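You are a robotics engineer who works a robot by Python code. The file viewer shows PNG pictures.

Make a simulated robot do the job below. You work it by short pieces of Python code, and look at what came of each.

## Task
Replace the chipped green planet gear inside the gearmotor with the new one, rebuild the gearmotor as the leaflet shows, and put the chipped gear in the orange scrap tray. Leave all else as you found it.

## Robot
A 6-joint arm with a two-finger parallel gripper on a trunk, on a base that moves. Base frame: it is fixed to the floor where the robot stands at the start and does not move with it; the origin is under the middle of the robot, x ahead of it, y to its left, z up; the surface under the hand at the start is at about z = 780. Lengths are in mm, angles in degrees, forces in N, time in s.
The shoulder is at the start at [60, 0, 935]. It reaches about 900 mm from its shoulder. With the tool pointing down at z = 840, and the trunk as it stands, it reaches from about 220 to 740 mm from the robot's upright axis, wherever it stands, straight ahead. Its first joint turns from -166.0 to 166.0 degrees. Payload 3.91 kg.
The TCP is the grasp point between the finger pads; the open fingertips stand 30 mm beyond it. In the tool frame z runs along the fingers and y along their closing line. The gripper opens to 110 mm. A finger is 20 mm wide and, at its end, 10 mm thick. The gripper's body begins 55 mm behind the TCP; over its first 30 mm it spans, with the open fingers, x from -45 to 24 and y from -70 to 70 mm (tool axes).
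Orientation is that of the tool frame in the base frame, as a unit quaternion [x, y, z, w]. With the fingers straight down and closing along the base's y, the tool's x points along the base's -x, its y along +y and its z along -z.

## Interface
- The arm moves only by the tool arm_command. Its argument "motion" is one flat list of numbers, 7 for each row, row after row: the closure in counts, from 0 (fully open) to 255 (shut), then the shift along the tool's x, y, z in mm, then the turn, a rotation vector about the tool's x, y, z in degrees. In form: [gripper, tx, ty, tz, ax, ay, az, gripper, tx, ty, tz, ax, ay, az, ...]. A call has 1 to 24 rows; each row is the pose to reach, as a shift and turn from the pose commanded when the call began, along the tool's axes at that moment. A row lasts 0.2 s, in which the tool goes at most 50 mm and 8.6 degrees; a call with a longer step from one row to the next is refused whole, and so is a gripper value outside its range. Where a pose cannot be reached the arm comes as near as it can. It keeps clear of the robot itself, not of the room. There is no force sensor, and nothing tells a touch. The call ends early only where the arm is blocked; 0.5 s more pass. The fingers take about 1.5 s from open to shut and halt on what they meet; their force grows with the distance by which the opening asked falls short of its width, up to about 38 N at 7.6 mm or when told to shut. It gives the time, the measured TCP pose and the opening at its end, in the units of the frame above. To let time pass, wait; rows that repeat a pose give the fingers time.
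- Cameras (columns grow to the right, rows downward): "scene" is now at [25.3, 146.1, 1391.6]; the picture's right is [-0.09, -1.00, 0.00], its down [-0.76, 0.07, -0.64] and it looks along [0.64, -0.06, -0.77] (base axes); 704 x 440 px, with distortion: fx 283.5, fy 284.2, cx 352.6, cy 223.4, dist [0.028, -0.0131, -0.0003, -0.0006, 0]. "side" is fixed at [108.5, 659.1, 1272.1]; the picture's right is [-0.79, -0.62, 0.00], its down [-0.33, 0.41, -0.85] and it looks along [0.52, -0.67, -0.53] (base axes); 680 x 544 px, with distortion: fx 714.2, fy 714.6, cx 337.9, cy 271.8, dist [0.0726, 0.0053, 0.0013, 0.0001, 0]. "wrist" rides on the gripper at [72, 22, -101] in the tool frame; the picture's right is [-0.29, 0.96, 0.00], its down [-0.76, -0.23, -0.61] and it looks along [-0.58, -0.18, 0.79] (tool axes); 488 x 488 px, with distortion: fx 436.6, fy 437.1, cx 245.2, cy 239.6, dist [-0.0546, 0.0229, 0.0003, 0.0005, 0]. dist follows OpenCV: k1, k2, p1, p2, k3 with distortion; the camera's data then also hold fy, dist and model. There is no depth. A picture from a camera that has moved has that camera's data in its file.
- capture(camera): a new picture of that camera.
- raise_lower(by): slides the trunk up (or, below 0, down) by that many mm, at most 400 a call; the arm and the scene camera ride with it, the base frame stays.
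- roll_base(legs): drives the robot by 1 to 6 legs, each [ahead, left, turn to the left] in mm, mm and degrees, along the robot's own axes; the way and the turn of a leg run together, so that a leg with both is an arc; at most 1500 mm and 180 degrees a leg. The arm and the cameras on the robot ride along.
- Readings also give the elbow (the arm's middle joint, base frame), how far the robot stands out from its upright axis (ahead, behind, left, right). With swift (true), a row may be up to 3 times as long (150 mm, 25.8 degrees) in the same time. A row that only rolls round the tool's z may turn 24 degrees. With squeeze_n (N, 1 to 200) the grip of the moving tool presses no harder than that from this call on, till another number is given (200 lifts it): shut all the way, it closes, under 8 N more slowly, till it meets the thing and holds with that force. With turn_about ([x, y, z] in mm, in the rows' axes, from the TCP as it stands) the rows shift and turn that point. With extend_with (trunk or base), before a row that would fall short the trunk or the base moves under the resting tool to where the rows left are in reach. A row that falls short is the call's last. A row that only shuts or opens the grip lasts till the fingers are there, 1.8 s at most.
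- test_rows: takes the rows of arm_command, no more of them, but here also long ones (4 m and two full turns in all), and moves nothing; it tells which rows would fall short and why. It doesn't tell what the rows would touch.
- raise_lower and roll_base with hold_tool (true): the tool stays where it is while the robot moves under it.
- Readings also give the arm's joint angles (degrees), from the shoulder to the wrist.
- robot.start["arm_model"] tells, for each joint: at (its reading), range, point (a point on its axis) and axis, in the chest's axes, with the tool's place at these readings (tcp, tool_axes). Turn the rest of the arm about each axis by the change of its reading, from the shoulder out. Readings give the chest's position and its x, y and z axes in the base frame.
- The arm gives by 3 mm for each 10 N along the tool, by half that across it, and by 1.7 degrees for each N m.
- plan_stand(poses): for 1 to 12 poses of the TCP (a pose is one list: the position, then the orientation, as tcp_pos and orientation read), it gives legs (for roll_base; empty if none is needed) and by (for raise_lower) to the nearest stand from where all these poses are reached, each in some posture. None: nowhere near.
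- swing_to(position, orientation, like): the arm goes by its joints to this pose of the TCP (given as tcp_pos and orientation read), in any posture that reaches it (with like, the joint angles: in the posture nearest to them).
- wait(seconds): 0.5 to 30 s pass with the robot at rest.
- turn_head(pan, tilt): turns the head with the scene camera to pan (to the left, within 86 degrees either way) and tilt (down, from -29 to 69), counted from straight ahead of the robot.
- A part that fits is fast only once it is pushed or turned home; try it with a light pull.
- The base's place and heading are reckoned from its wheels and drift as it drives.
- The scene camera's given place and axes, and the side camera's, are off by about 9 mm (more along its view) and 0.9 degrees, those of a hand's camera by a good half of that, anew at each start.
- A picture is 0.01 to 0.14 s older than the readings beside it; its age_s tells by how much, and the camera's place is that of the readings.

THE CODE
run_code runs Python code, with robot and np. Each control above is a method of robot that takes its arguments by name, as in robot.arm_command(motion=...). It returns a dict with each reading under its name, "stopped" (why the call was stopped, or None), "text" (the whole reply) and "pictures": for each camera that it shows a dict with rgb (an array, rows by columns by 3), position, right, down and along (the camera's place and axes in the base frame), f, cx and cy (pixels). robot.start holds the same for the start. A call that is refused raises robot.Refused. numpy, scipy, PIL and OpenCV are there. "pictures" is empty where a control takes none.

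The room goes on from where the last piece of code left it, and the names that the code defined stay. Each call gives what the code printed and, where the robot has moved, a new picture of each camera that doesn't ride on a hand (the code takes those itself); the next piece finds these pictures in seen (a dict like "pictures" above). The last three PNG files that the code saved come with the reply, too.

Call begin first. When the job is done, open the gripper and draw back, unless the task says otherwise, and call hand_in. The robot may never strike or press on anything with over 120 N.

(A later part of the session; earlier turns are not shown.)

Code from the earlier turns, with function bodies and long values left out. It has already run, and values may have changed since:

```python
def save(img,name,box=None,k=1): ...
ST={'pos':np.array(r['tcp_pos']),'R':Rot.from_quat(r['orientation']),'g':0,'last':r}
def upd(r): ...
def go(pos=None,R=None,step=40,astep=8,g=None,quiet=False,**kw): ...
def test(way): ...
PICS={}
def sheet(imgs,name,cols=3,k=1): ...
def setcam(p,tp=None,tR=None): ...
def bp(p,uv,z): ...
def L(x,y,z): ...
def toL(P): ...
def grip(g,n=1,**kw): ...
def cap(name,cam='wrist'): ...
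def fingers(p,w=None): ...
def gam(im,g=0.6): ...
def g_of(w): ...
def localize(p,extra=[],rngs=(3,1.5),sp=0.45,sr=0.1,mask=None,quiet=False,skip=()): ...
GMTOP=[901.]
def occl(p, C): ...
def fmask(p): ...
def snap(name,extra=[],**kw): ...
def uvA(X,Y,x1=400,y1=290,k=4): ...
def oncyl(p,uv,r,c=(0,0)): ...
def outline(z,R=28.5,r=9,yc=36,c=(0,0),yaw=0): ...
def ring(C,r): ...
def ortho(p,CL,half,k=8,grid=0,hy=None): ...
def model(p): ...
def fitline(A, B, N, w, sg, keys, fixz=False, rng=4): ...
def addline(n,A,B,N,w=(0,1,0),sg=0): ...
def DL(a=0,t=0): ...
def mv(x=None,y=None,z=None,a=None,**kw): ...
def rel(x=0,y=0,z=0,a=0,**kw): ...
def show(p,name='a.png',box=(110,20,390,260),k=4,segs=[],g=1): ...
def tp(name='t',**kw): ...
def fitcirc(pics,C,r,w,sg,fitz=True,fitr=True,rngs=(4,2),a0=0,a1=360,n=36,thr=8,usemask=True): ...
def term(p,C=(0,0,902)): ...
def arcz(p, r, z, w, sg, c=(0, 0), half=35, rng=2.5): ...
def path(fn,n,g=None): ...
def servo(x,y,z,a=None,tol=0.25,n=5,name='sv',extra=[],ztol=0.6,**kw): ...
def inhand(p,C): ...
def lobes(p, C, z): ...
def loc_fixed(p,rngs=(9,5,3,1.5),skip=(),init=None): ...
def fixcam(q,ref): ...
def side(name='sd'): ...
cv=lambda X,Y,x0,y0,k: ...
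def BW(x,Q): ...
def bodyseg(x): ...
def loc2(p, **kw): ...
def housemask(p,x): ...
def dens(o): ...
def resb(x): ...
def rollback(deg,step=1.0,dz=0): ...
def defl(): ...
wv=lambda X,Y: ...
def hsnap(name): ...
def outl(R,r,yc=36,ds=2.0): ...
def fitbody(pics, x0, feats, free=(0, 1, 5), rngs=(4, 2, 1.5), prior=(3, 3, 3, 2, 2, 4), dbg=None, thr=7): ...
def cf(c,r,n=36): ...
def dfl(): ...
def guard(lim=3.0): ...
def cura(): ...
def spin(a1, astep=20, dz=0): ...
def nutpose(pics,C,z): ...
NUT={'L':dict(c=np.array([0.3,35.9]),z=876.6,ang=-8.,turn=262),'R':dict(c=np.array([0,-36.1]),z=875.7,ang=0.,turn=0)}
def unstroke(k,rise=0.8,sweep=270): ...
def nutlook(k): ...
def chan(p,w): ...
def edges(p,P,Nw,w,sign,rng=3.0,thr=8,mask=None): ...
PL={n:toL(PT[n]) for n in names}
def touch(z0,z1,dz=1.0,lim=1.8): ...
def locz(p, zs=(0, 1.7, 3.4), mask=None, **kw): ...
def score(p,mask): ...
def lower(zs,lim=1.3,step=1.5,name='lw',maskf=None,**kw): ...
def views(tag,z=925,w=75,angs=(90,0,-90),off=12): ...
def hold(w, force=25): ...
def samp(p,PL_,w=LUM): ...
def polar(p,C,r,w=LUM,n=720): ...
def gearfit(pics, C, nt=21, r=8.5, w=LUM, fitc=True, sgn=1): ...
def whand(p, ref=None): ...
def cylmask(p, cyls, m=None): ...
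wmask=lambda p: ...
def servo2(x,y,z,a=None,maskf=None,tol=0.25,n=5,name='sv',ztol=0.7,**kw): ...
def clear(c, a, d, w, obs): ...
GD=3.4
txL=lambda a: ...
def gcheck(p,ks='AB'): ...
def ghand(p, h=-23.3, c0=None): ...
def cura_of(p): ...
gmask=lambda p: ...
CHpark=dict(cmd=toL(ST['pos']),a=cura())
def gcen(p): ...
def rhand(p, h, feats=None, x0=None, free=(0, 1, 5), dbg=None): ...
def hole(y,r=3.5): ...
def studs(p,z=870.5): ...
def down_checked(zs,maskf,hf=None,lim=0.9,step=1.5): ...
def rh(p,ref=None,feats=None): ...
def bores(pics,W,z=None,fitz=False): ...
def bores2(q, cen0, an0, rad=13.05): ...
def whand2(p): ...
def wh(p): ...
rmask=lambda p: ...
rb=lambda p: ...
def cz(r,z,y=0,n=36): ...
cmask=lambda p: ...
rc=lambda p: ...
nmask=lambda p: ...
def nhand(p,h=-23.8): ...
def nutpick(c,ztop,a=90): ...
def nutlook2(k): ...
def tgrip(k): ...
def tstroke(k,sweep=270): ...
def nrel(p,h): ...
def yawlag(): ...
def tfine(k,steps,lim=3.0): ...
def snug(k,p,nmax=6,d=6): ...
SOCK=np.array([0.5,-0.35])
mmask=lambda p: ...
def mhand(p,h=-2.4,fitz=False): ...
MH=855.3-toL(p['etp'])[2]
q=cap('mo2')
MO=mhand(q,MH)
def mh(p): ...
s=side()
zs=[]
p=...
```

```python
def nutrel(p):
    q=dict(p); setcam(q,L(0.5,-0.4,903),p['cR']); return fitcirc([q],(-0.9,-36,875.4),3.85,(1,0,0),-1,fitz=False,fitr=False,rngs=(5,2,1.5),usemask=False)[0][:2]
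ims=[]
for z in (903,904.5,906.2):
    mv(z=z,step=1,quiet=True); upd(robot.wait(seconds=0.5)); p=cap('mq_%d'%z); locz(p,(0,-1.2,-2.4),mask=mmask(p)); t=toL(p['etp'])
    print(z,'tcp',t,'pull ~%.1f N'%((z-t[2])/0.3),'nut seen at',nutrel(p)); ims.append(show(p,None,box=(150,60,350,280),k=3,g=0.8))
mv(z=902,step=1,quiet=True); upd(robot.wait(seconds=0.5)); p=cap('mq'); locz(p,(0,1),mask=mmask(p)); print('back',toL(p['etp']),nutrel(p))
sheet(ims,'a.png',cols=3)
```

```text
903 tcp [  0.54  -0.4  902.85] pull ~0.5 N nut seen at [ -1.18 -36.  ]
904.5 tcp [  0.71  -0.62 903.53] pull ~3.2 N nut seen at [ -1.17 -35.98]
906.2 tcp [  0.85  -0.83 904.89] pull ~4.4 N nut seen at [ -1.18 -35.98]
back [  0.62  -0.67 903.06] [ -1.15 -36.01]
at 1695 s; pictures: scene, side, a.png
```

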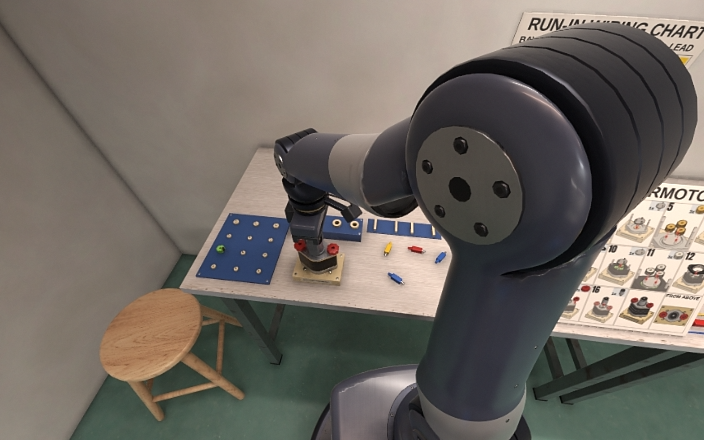

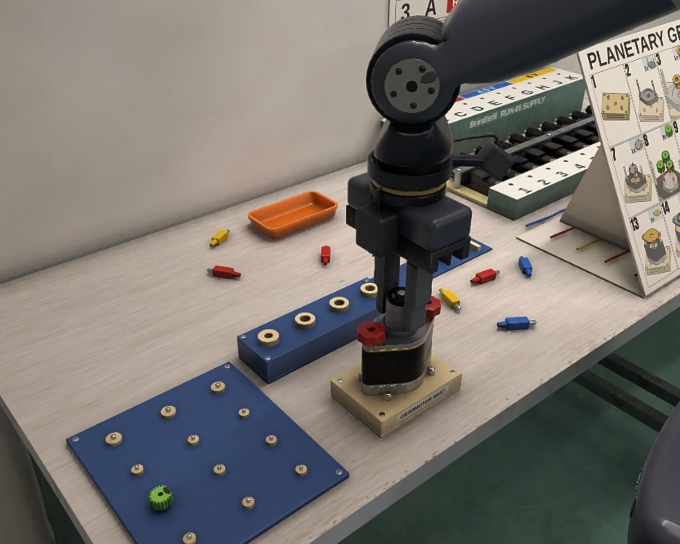

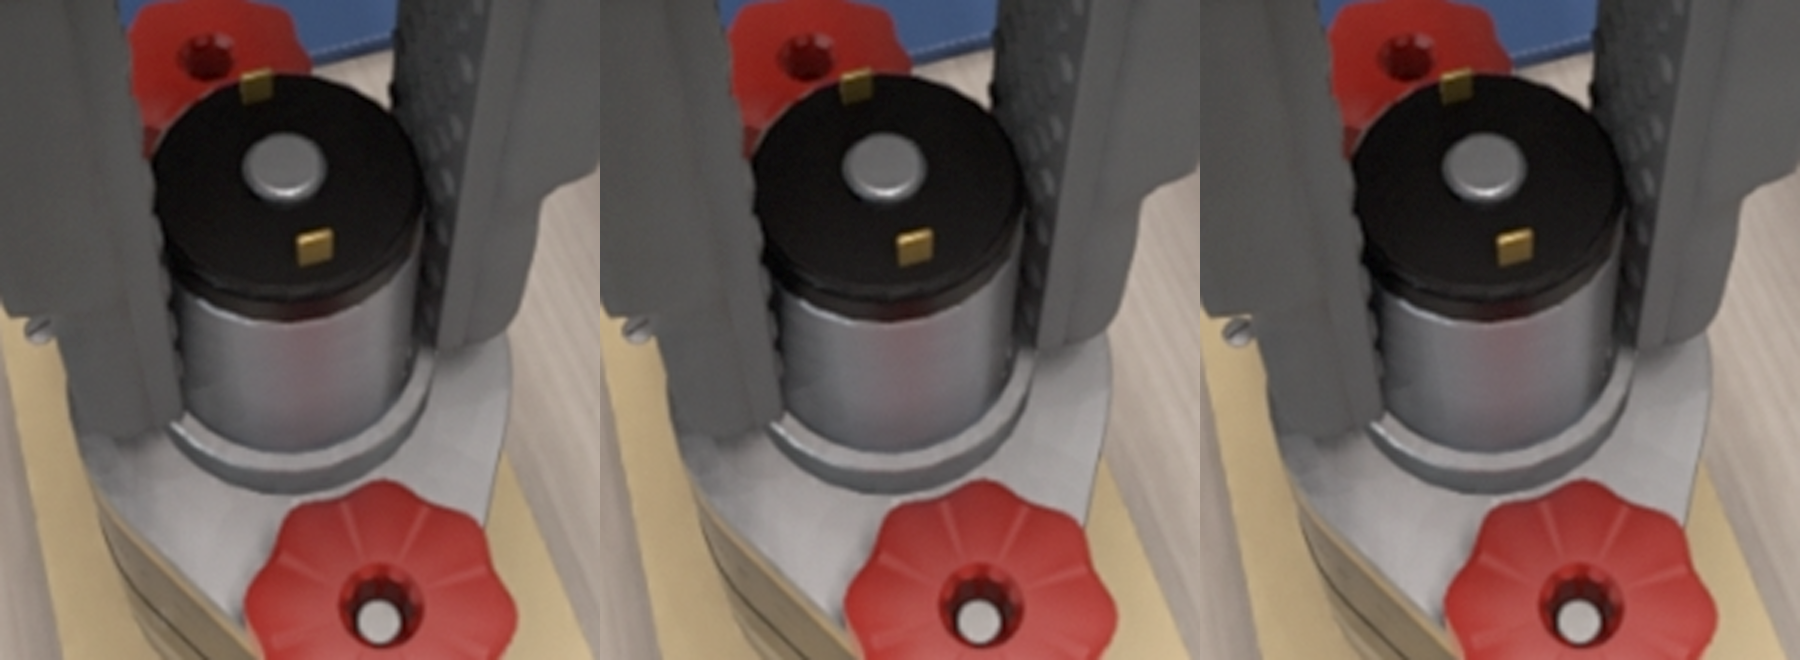

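```python
mv(z=902.7,step=1,quiet=True); print(grip(g_of(44),n=2)); mv(z=945,step=6,quiet=True); GMTOP[0]=900
FV=views('fin',z=950,w=75,angs=(90,0,-90),off=8)
M_=fitcirc(FV,(0.5,-0.5,900.6),3.6,(0,1,0),1,rngs=(4,2,1.5),fitr=False)[0]; print('motor cap',M_,[round(float(term(q,(M_[0],M_[1],902))),1) for q in FV])
for k in 'LR':
    print(k,nutpose(FV,NUT[k]['c'],875.5))
sheet([show(u,None,box=(100,0,400,280),k=2,g=0.8) for u in FV],'a.png',cols=3)
s=side(); save(gam(s['rgb'][270:440,320:480],0.7),'b.png',None,6)
# tray in the fixed cameras
save(s['rgb'][170:260,230:360],'c.png',None,8)
```

```text
44.1
motor cap [  0.21  -0.91 900.75   3.6 ] [-1.0, -0.6, -0.9]
L [  0.92  35.44 876.29   3.85]
R [ -0.89 -36.21 876.15   3.85]
at 1706 s; pictures: scene, side, a.png, b.png, c.png
```

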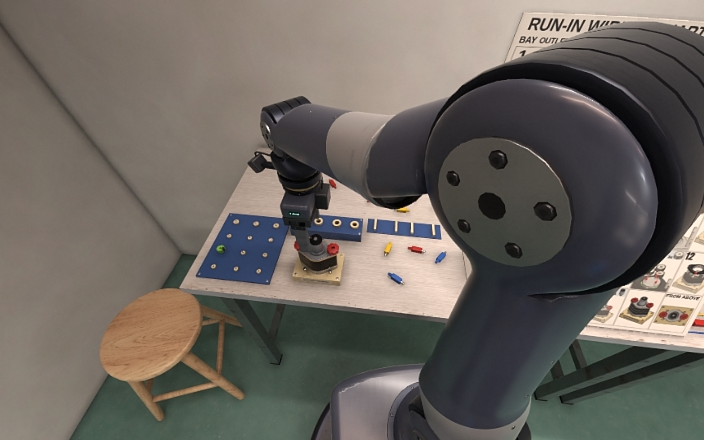

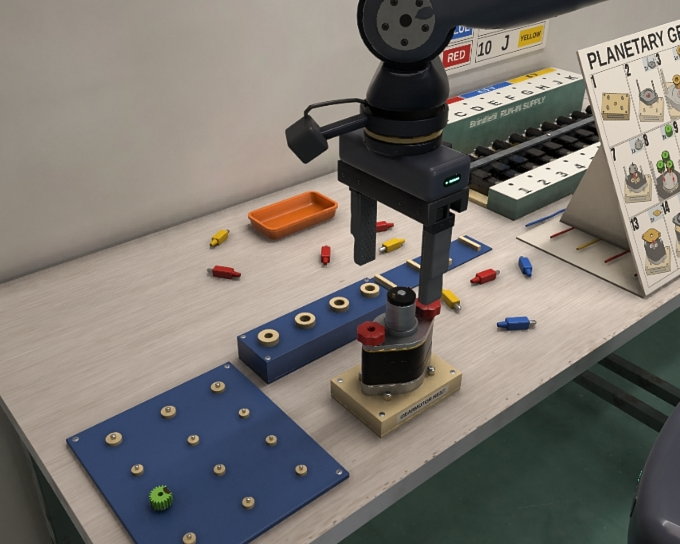

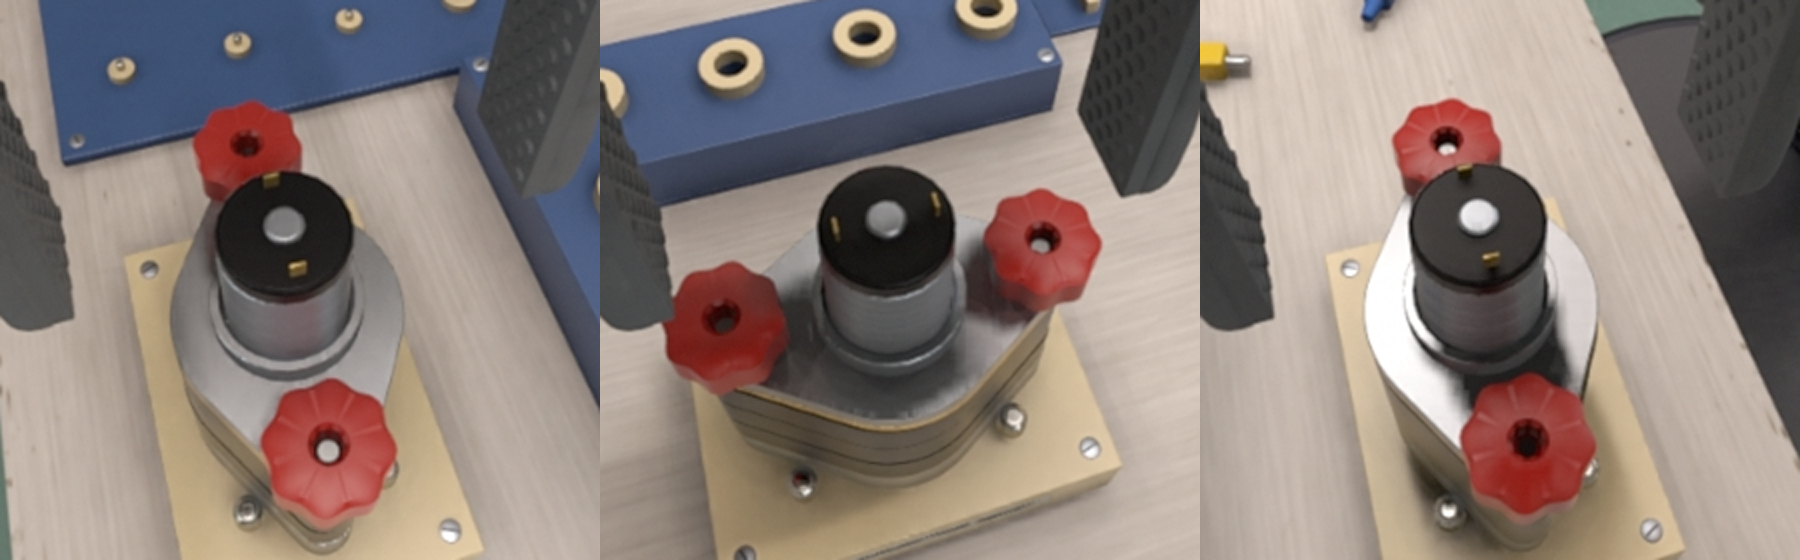

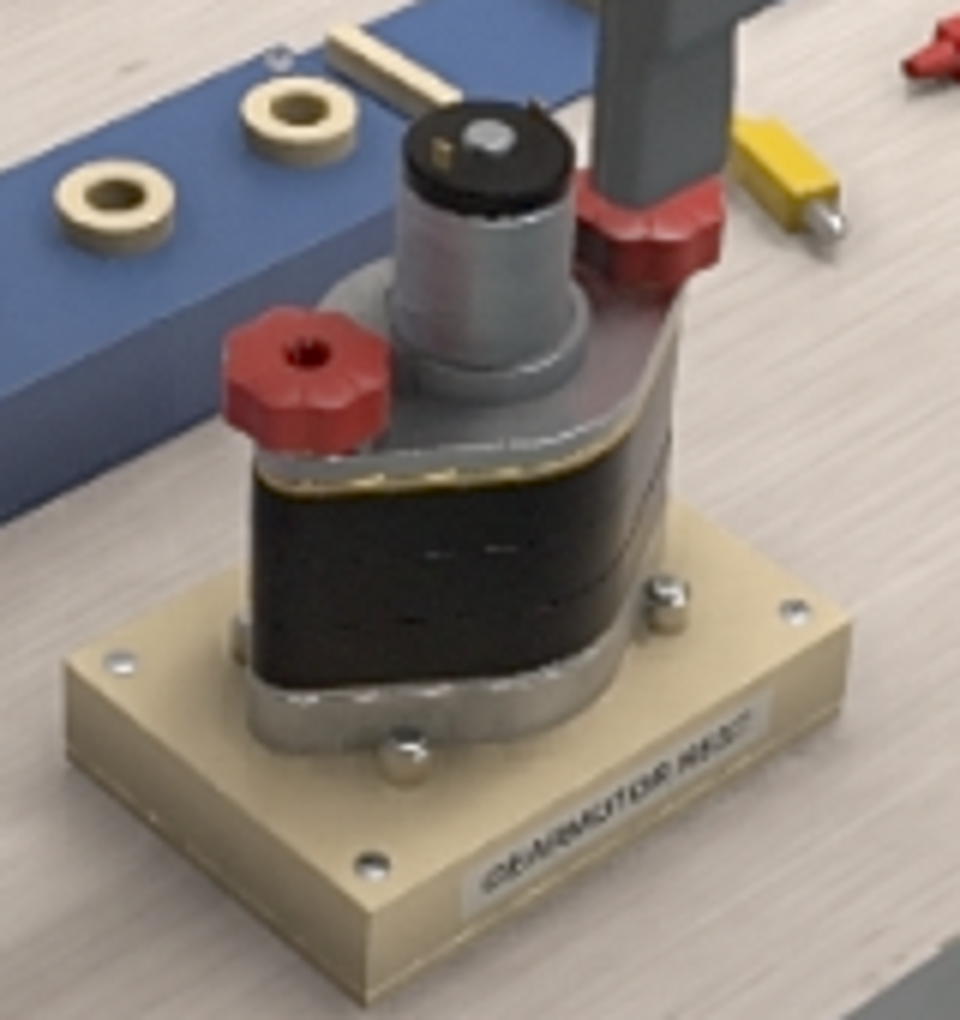

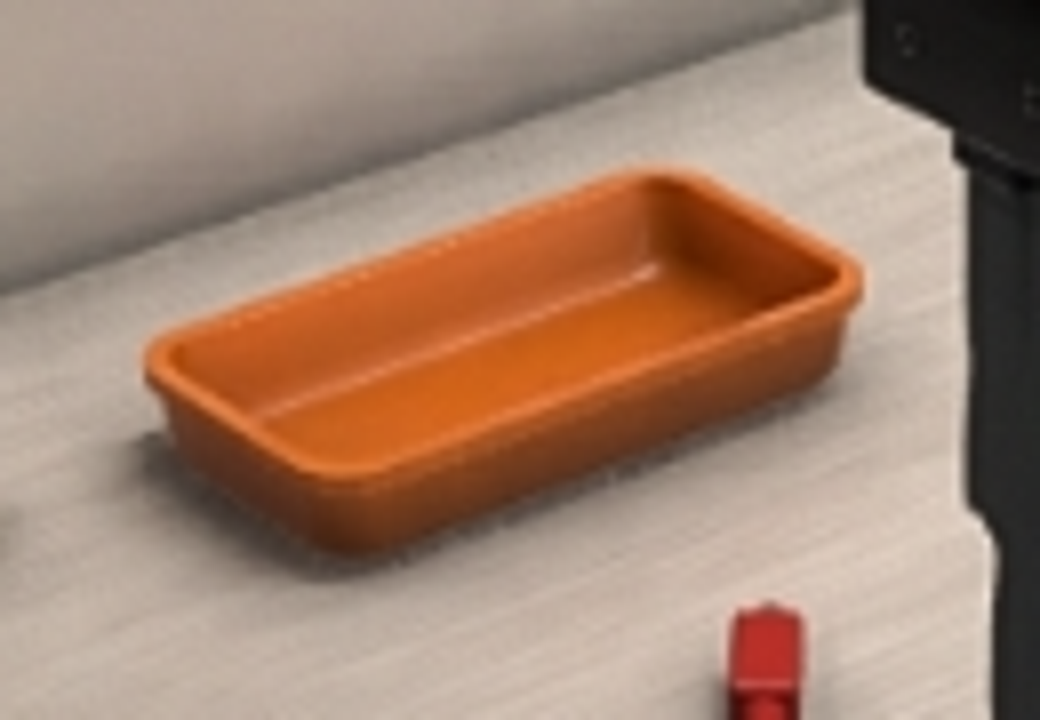

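```python
old=[PICS[n] for n in PICS if (n[0] in 'SAm') and n[:2] not in ('mo','mp','mq','mv') and 'etp' in PICS[n] and n in ['S%d'%i for i in range(16)]+['A1','A2','m0']]
for q in old:
    c=toL(q['cpos'])
    if np.hypot(c[0],c[1])<60: print(c,round(cura_of(q)),end=' | ')
old=[q for q in old if np.hypot(*toL(q['cpos'])[:2])<60]
print()
for k,c in (('L',(0,36.2)),('R',(0,-36))):
    try: print('start',k,nutpose(old,c,875.6))
    except Exception as e: print(e)
uv=np.array([(135,368),(660,155),(880,275),(345,495)])/8+[230,170]-0.5
TR=np.array([toL(x) for x in bp(s,uv,798.)]); print(TR,TR.mean(0),L(*TR.mean(0)))
c=TR.mean(0)
for a in (0,90):
    test([(L(100,-100,950),DL(a)),(L(c[0]-100,c[1],900),DL(a)),(L(c[0],c[1],870),DL(a)),(L(c[0],c[1],817),DL(a))])
```

```text
[-28.38  13.33 976.92] 1 | [ -6.72 -26.74 976.92] 93 | [ 19.69 -22.38 976.92] 143 | [ 32.3   -4.77 976.92] -177 | [ 33.66   3.35 974.46] -47 | [ 10.32  34.25 976.92] -87 | [-11.28  32.59 976.92] -47 | [  0.   0. 950.] 0 | 
start L [ -0.14  35.93 875.79   3.85]
start R [ -0.06 -36.07 875.6    3.85]
[[ 388.71  -75.66  798.  ]
 [ 398.81 -200.66  798.  ]
 [ 333.53 -201.06  798.  ]
 [ 327.19  -77.82  798.  ]] [ 362.06 -138.8   798.  ] [720.1  -28.27 798.  ]
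every row is in reach
every row is in reach
at 1706 s; pictures: scene, side
```

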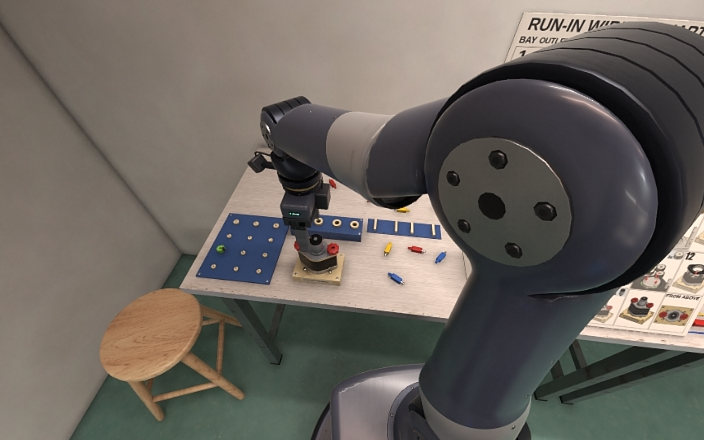

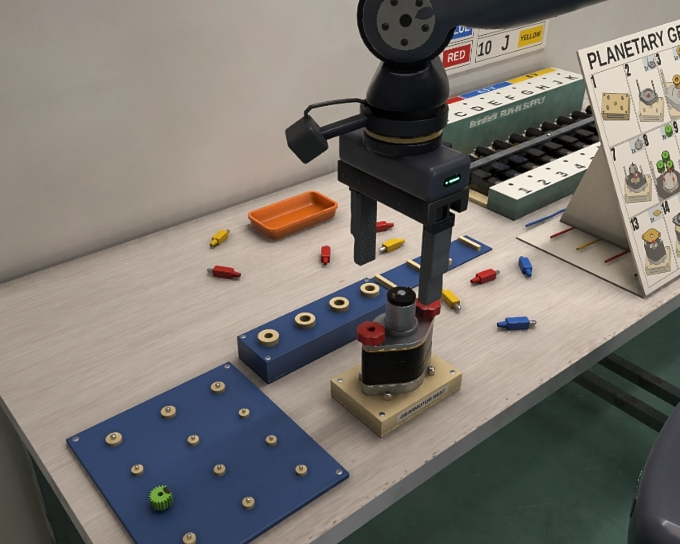

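```python
mv(z=977,quiet=True); grip(g_of(110)); new=[]
order=sorted(range(len(old)),key=lambda i:(cura_of(old[i])+130)%360); od=[]
for i in order:
    q=old[i]; c=toL(q['cpos']); a=(cura_of(q)+130)%360-130
    mv(z=977,quiet=True); spin(a); go(q['cpos'],q['cR'],quiet=True); new.append(snap('cmp%d'%i,quiet=True)); od.append(q)
for nm,S in (('start',od),('now',new)):
    print(nm,'L',nutpose(S,(0.4,35.8),875.7)[:3],'R',nutpose(S,(-0.4,-36),875.6)[:3],'cap',fitcirc(S,(0.1,-0.4,900.6),3.6,(0,1,0),1,rngs=(4,2,1.5),fitr=False)[0][:3])
j=[k for k,q in enumerate(od) if abs(toL(q['cpos'])[2]-950)<1][0]
sheet([show(u,None,box=(100,20,420,250),k=3,g=0.8) for u in (od[j],new[j])],'a.png',cols=1)
```

```text
start L [ -0.14  35.93 875.79] R [ -0.06 -36.07 875.61] cap [ -0.18   0.03 900.65]
now L [  1.1   35.59 875.66] R [ -0.74 -36.35 875.41] cap [  0.5   -0.86 900.55]
at 1728 s; pictures: scene, side, a.png
```

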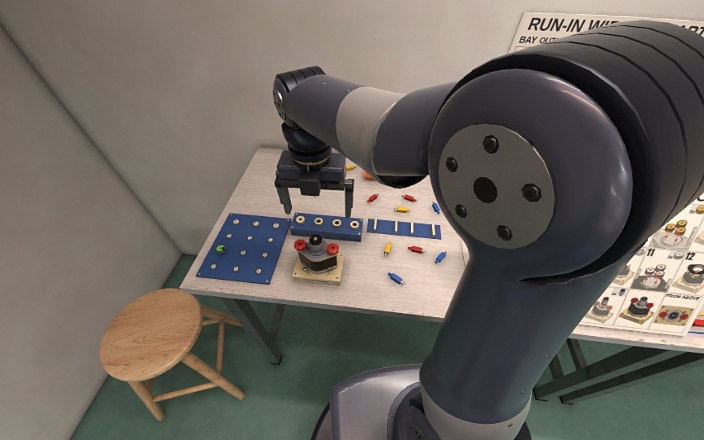

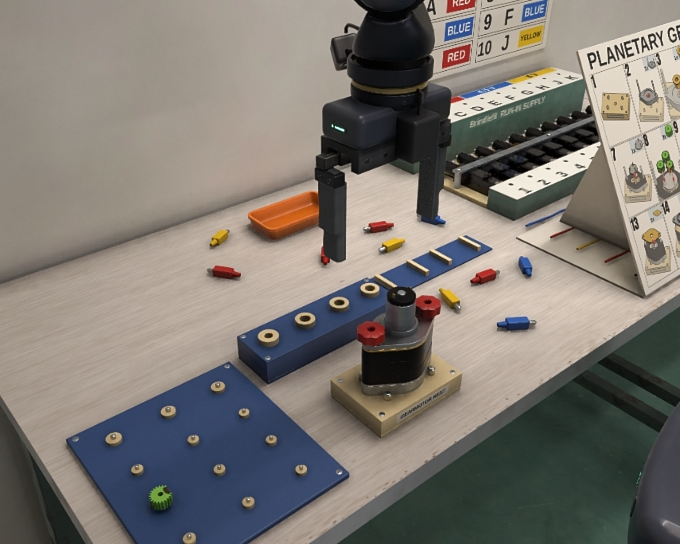

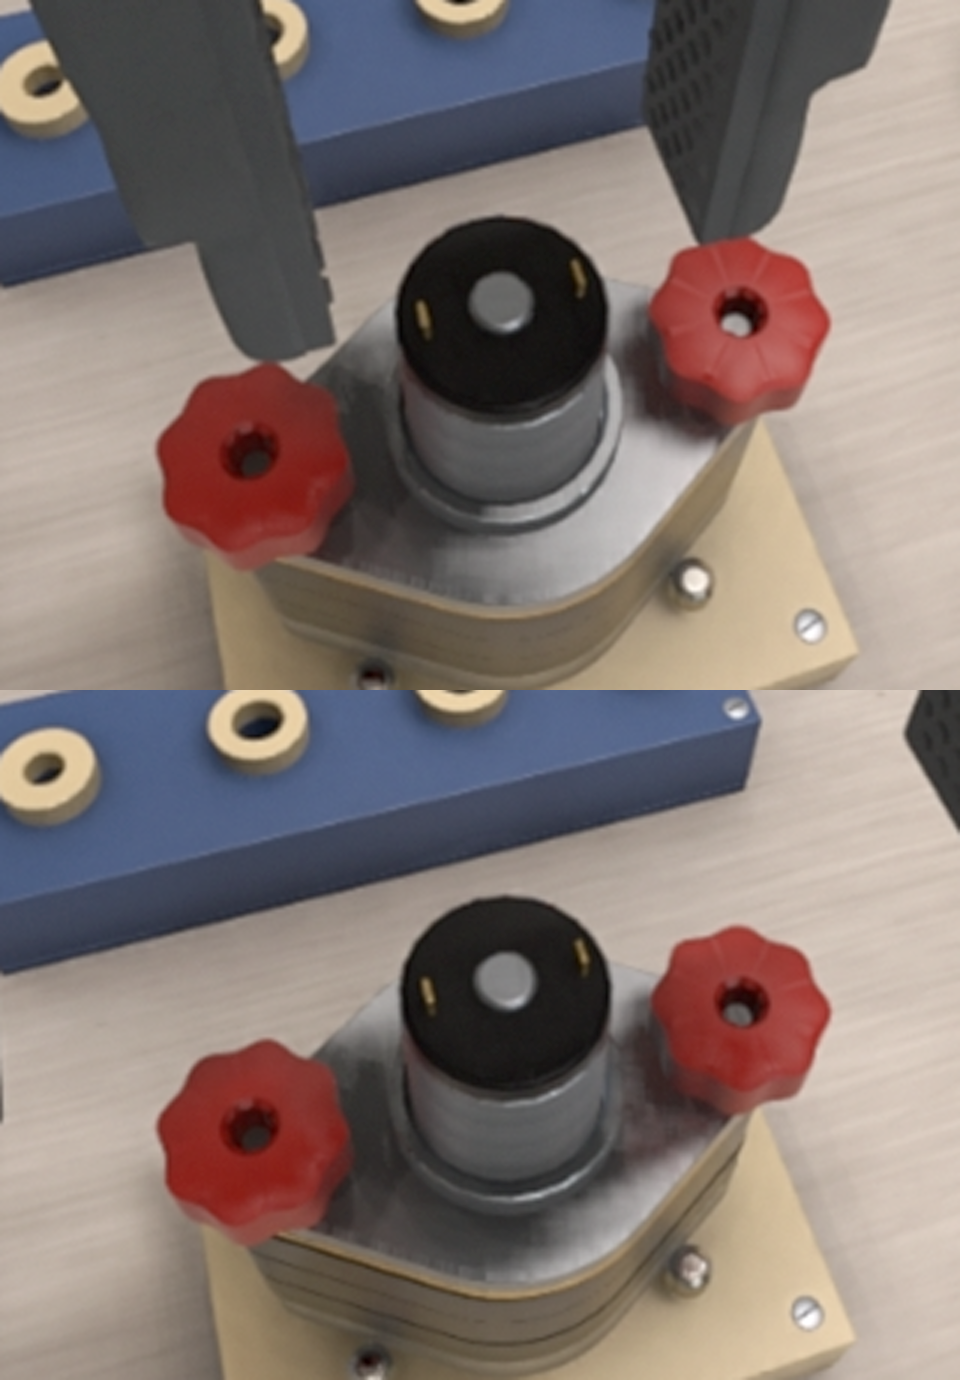

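```python
print('wall line',[toL(x).round() for x in bp(s,np.array([(230,207),(335,171),(100,243)],float),780.)])
mv(z=960,quiet=True); spin(116); grip(g_of(25)); c=CHpark['cmd']; T=PL['P20'][:2]+GD*txL(116)*0.5
mv(T[0],T[1],960,step=30,quiet=True); mv(z=860,step=20,quiet=True)
p=servo2(T[0],T[1],834,maskf=gmask,step=8,n=3); i0=show(p,None,box=(100,0,400,280),k=3,g=0.8)
mv(z=821.2,step=3,quiet=True); guard(2.5); print(grip(g_of(12),n=6,squeeze_n=7),grip(g_of(11),n=2,squeeze_n=18))
mv(z=832,step=2,quiet=True); mv(z=860,step=10,quiet=True); q=snap('sc0',quiet=True); print(q['w'])
sheet([i0,show(q,None,box=(100,0,400,280),k=3,g=0.8)],'a.png',cols=2)
```

```text
wall line [array([457., -90., 780.]), array([ 459., -294.,  780.]), array([476., 105., 780.])]
servo 2 tcpL [ 18.17 251.37 833.97] cmd [ 17.96 251.69 833.61] drot [-0.05 -0.12  0.12]
15.2 14.8
14.8
at 1745 s; pictures: scene, side, a.png
```

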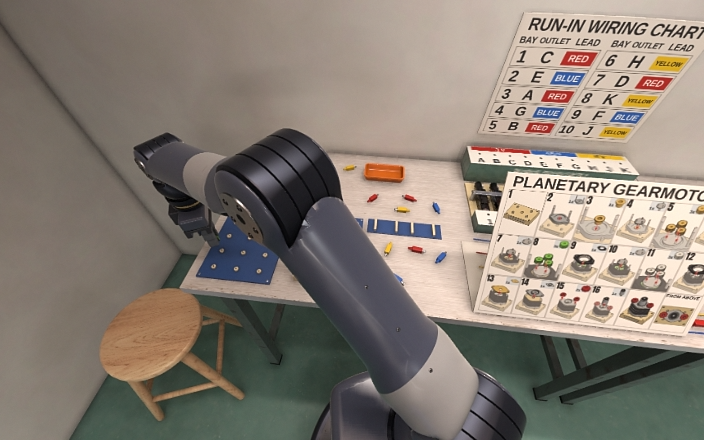

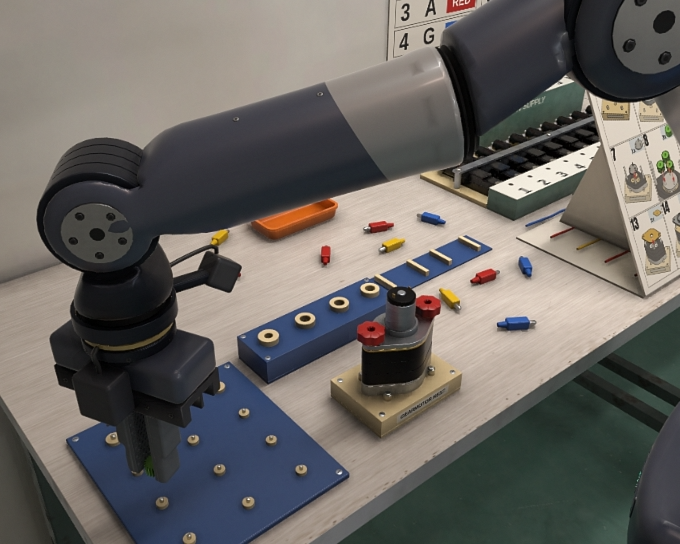

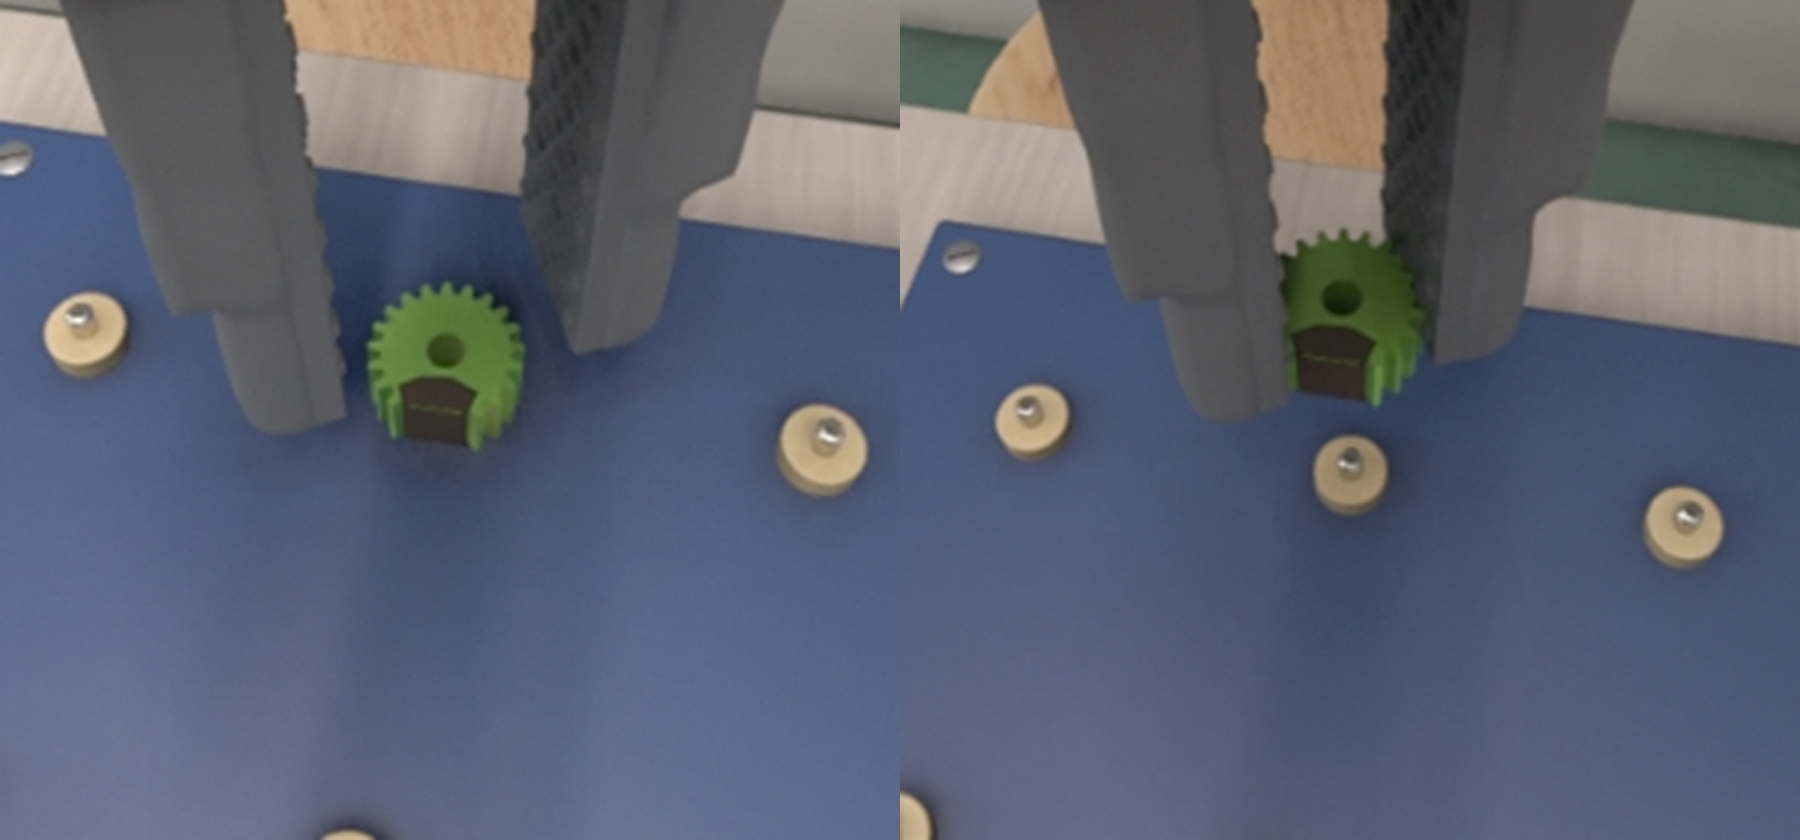

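```python
mv(z=950,step=20,quiet=True); mv(170,180,950,step=30,quiet=True); spin(0); mv(260,-139,950,step=30,quiet=True); mv(320,-139,895,step=20,quiet=True)
upd(robot.wait(seconds=0.5)); p1=cap('tr1'); mv(358,-139,870,step=12,quiet=True); upd(robot.wait(seconds=0.5)); p2=cap('tr2'); defl()
sheet([ortho(q,(362,-139,798),50,8,grid=10,hy=80) for q in (p1,p2)],'a.png',cols=1)
```

```text
defl L [ 0.89  0.17 -0.3 ] rot [-0.14  0.22  0.18]
at 1757 s; pictures: scene, side, a.png
```

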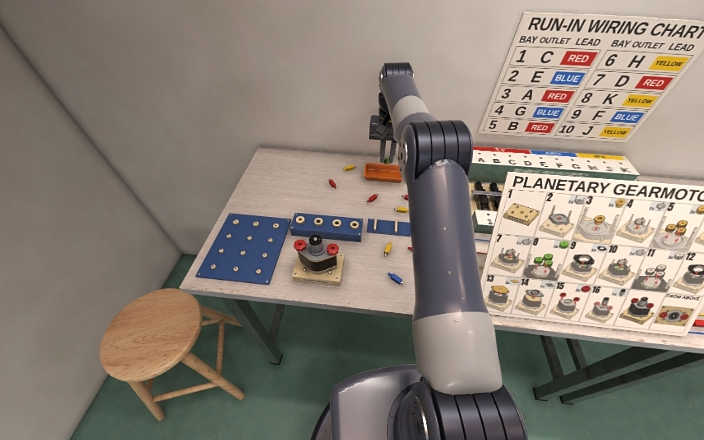

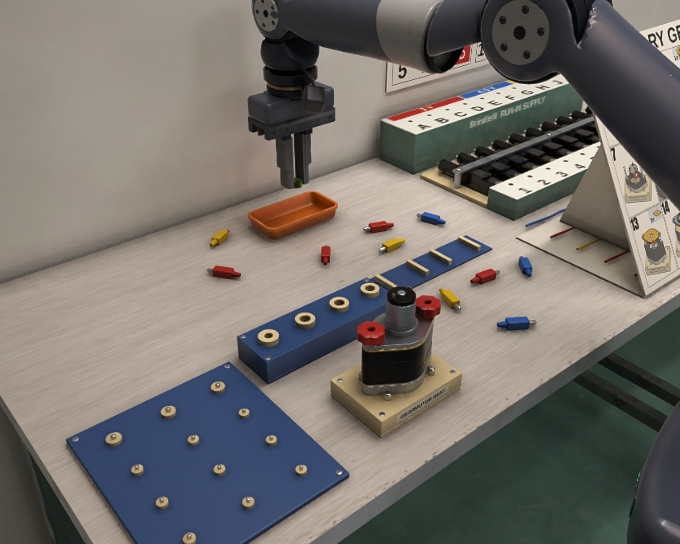

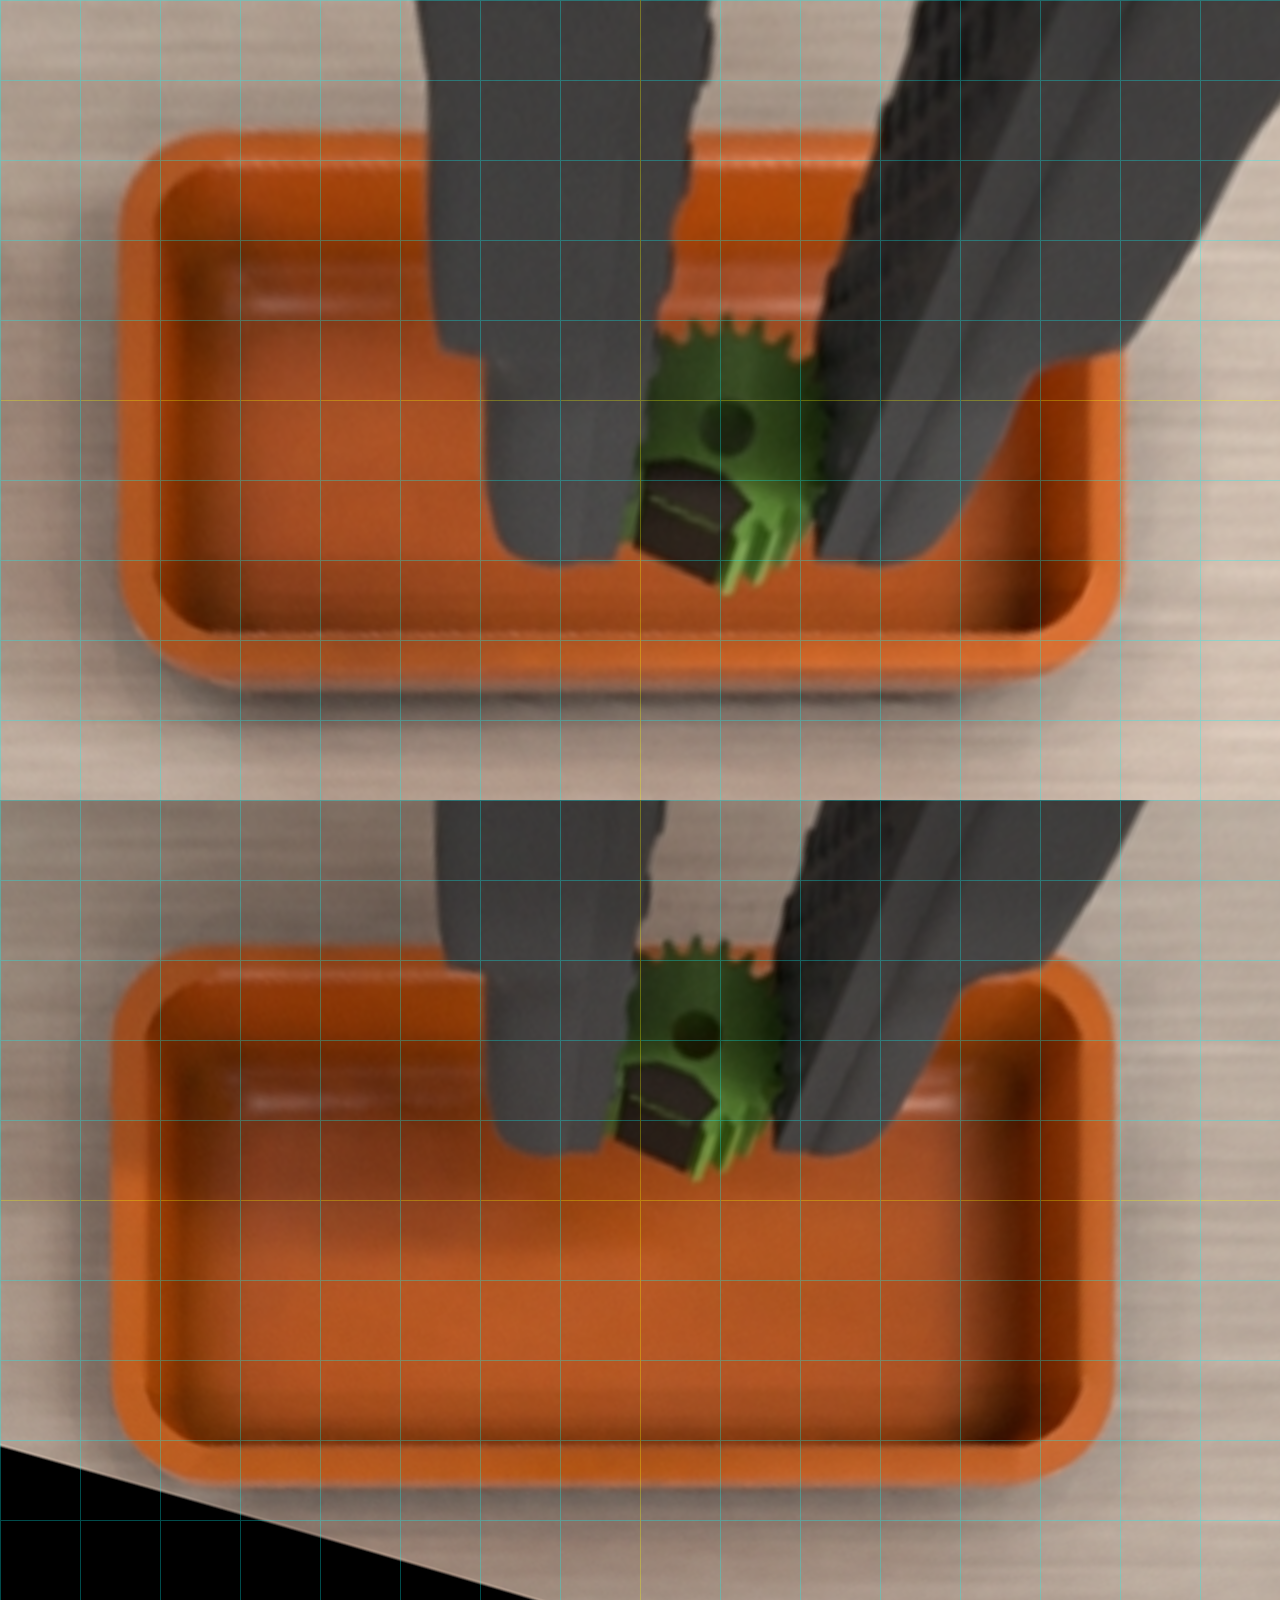

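```python
mv(360,-136,845,step=8,quiet=True); mv(z=822,step=4,quiet=True); guard(2.5)
zt=touch(820,812,lim=1.4); upd(robot.wait(seconds=0.5)); p=cap('tr3'); defl()
show(p,'a.png',box=(40,0,460,300),k=3,g=0.9)
s=side(); save(s['rgb'][160:260,230:360],'b.png',None,7)
```

```text
touch [(820.0, 819.7), (819.0, 817.9), (818.0, 817.7), (817.0, 817.3), (816.0, 815.4), (815.0, 815.2), (814.0, 815.2), (813.0, 815.2)]
defl L [0.3  1.39 2.2 ] rot [-0.13  0.1   0.18]
at 1765 s; pictures: scene, side, a.png, b.png
```

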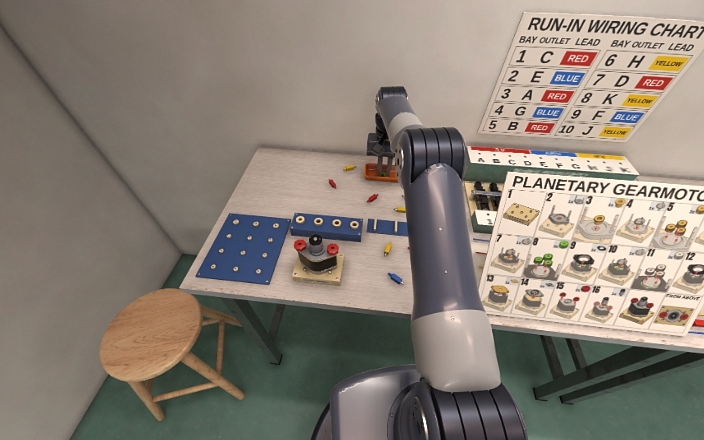

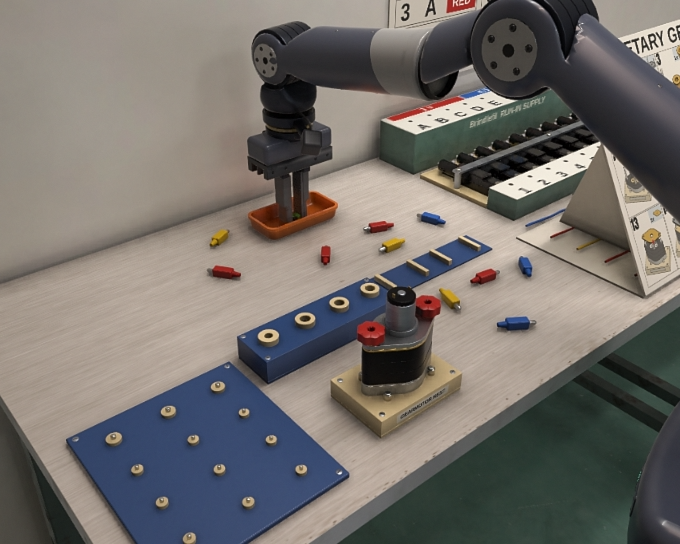

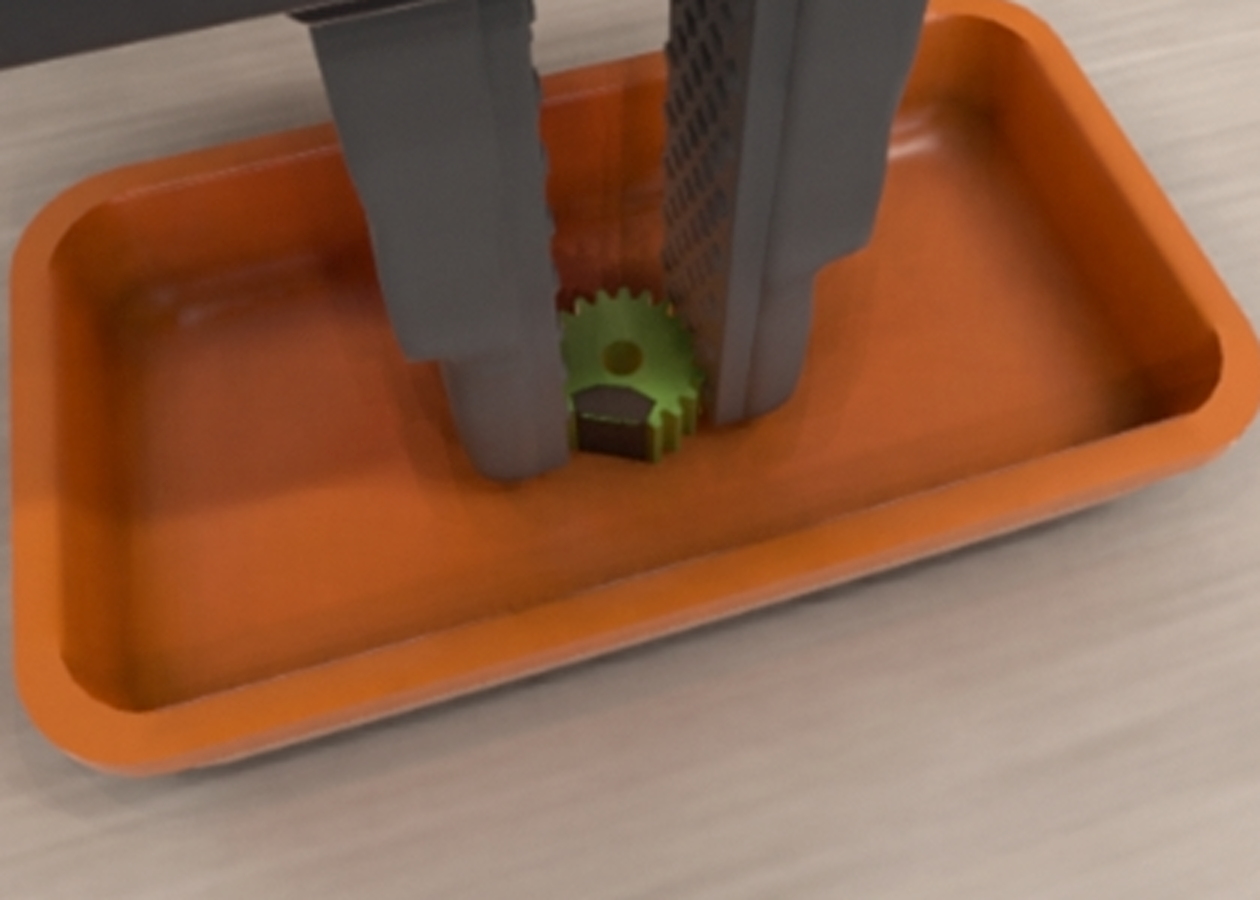

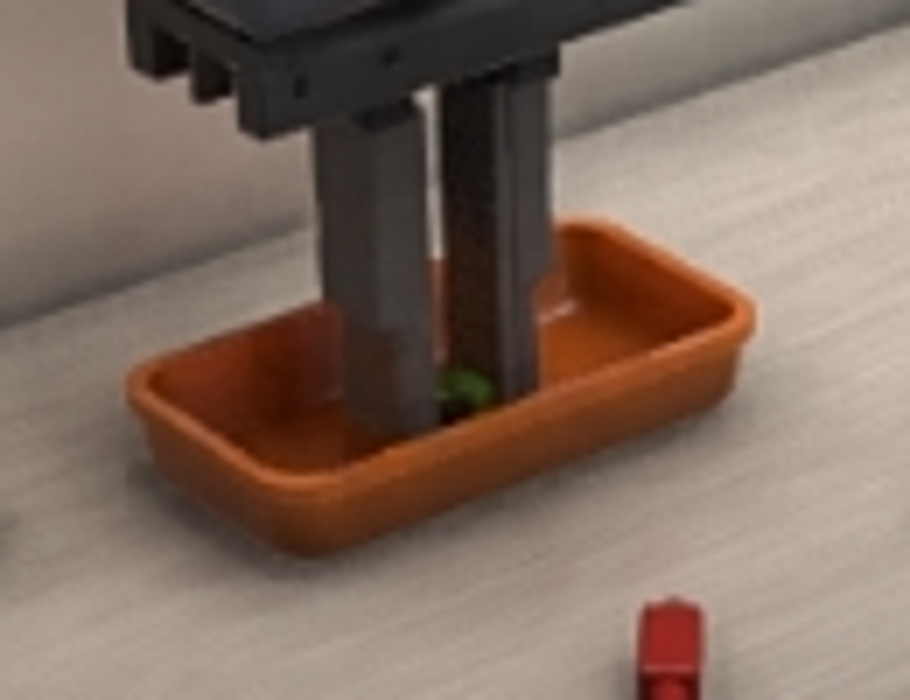

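```python
mv(z=815.3,step=1.5,quiet=True); print(grip(g_of(30),n=2)); mv(z=865,step=6,quiet=True); upd(robot.wait(seconds=0.5)); p=cap('tr4'); show(p,'a.png',box=(40,0,460,300),k=2,g=0.9)
mv(300,-136,910,step=15,quiet=True); mv(230,-100,1000,step=25,quiet=True); grip(0,squeeze_n=200); mv(110,150,1040,step=30,quiet=True); upd(robot.wait(seconds=1.5))
s=cap('end','side'); s0=robot.start['pictures']['side']['rgb']
sheet([s0[150:544],s['rgb'][150:544]],'b.png',cols=1,k=2); print(ST['last']['gripper_width'])
```

```text
30.0
110.1
at 1778 s; pictures: scene, side, a.png, b.png
```

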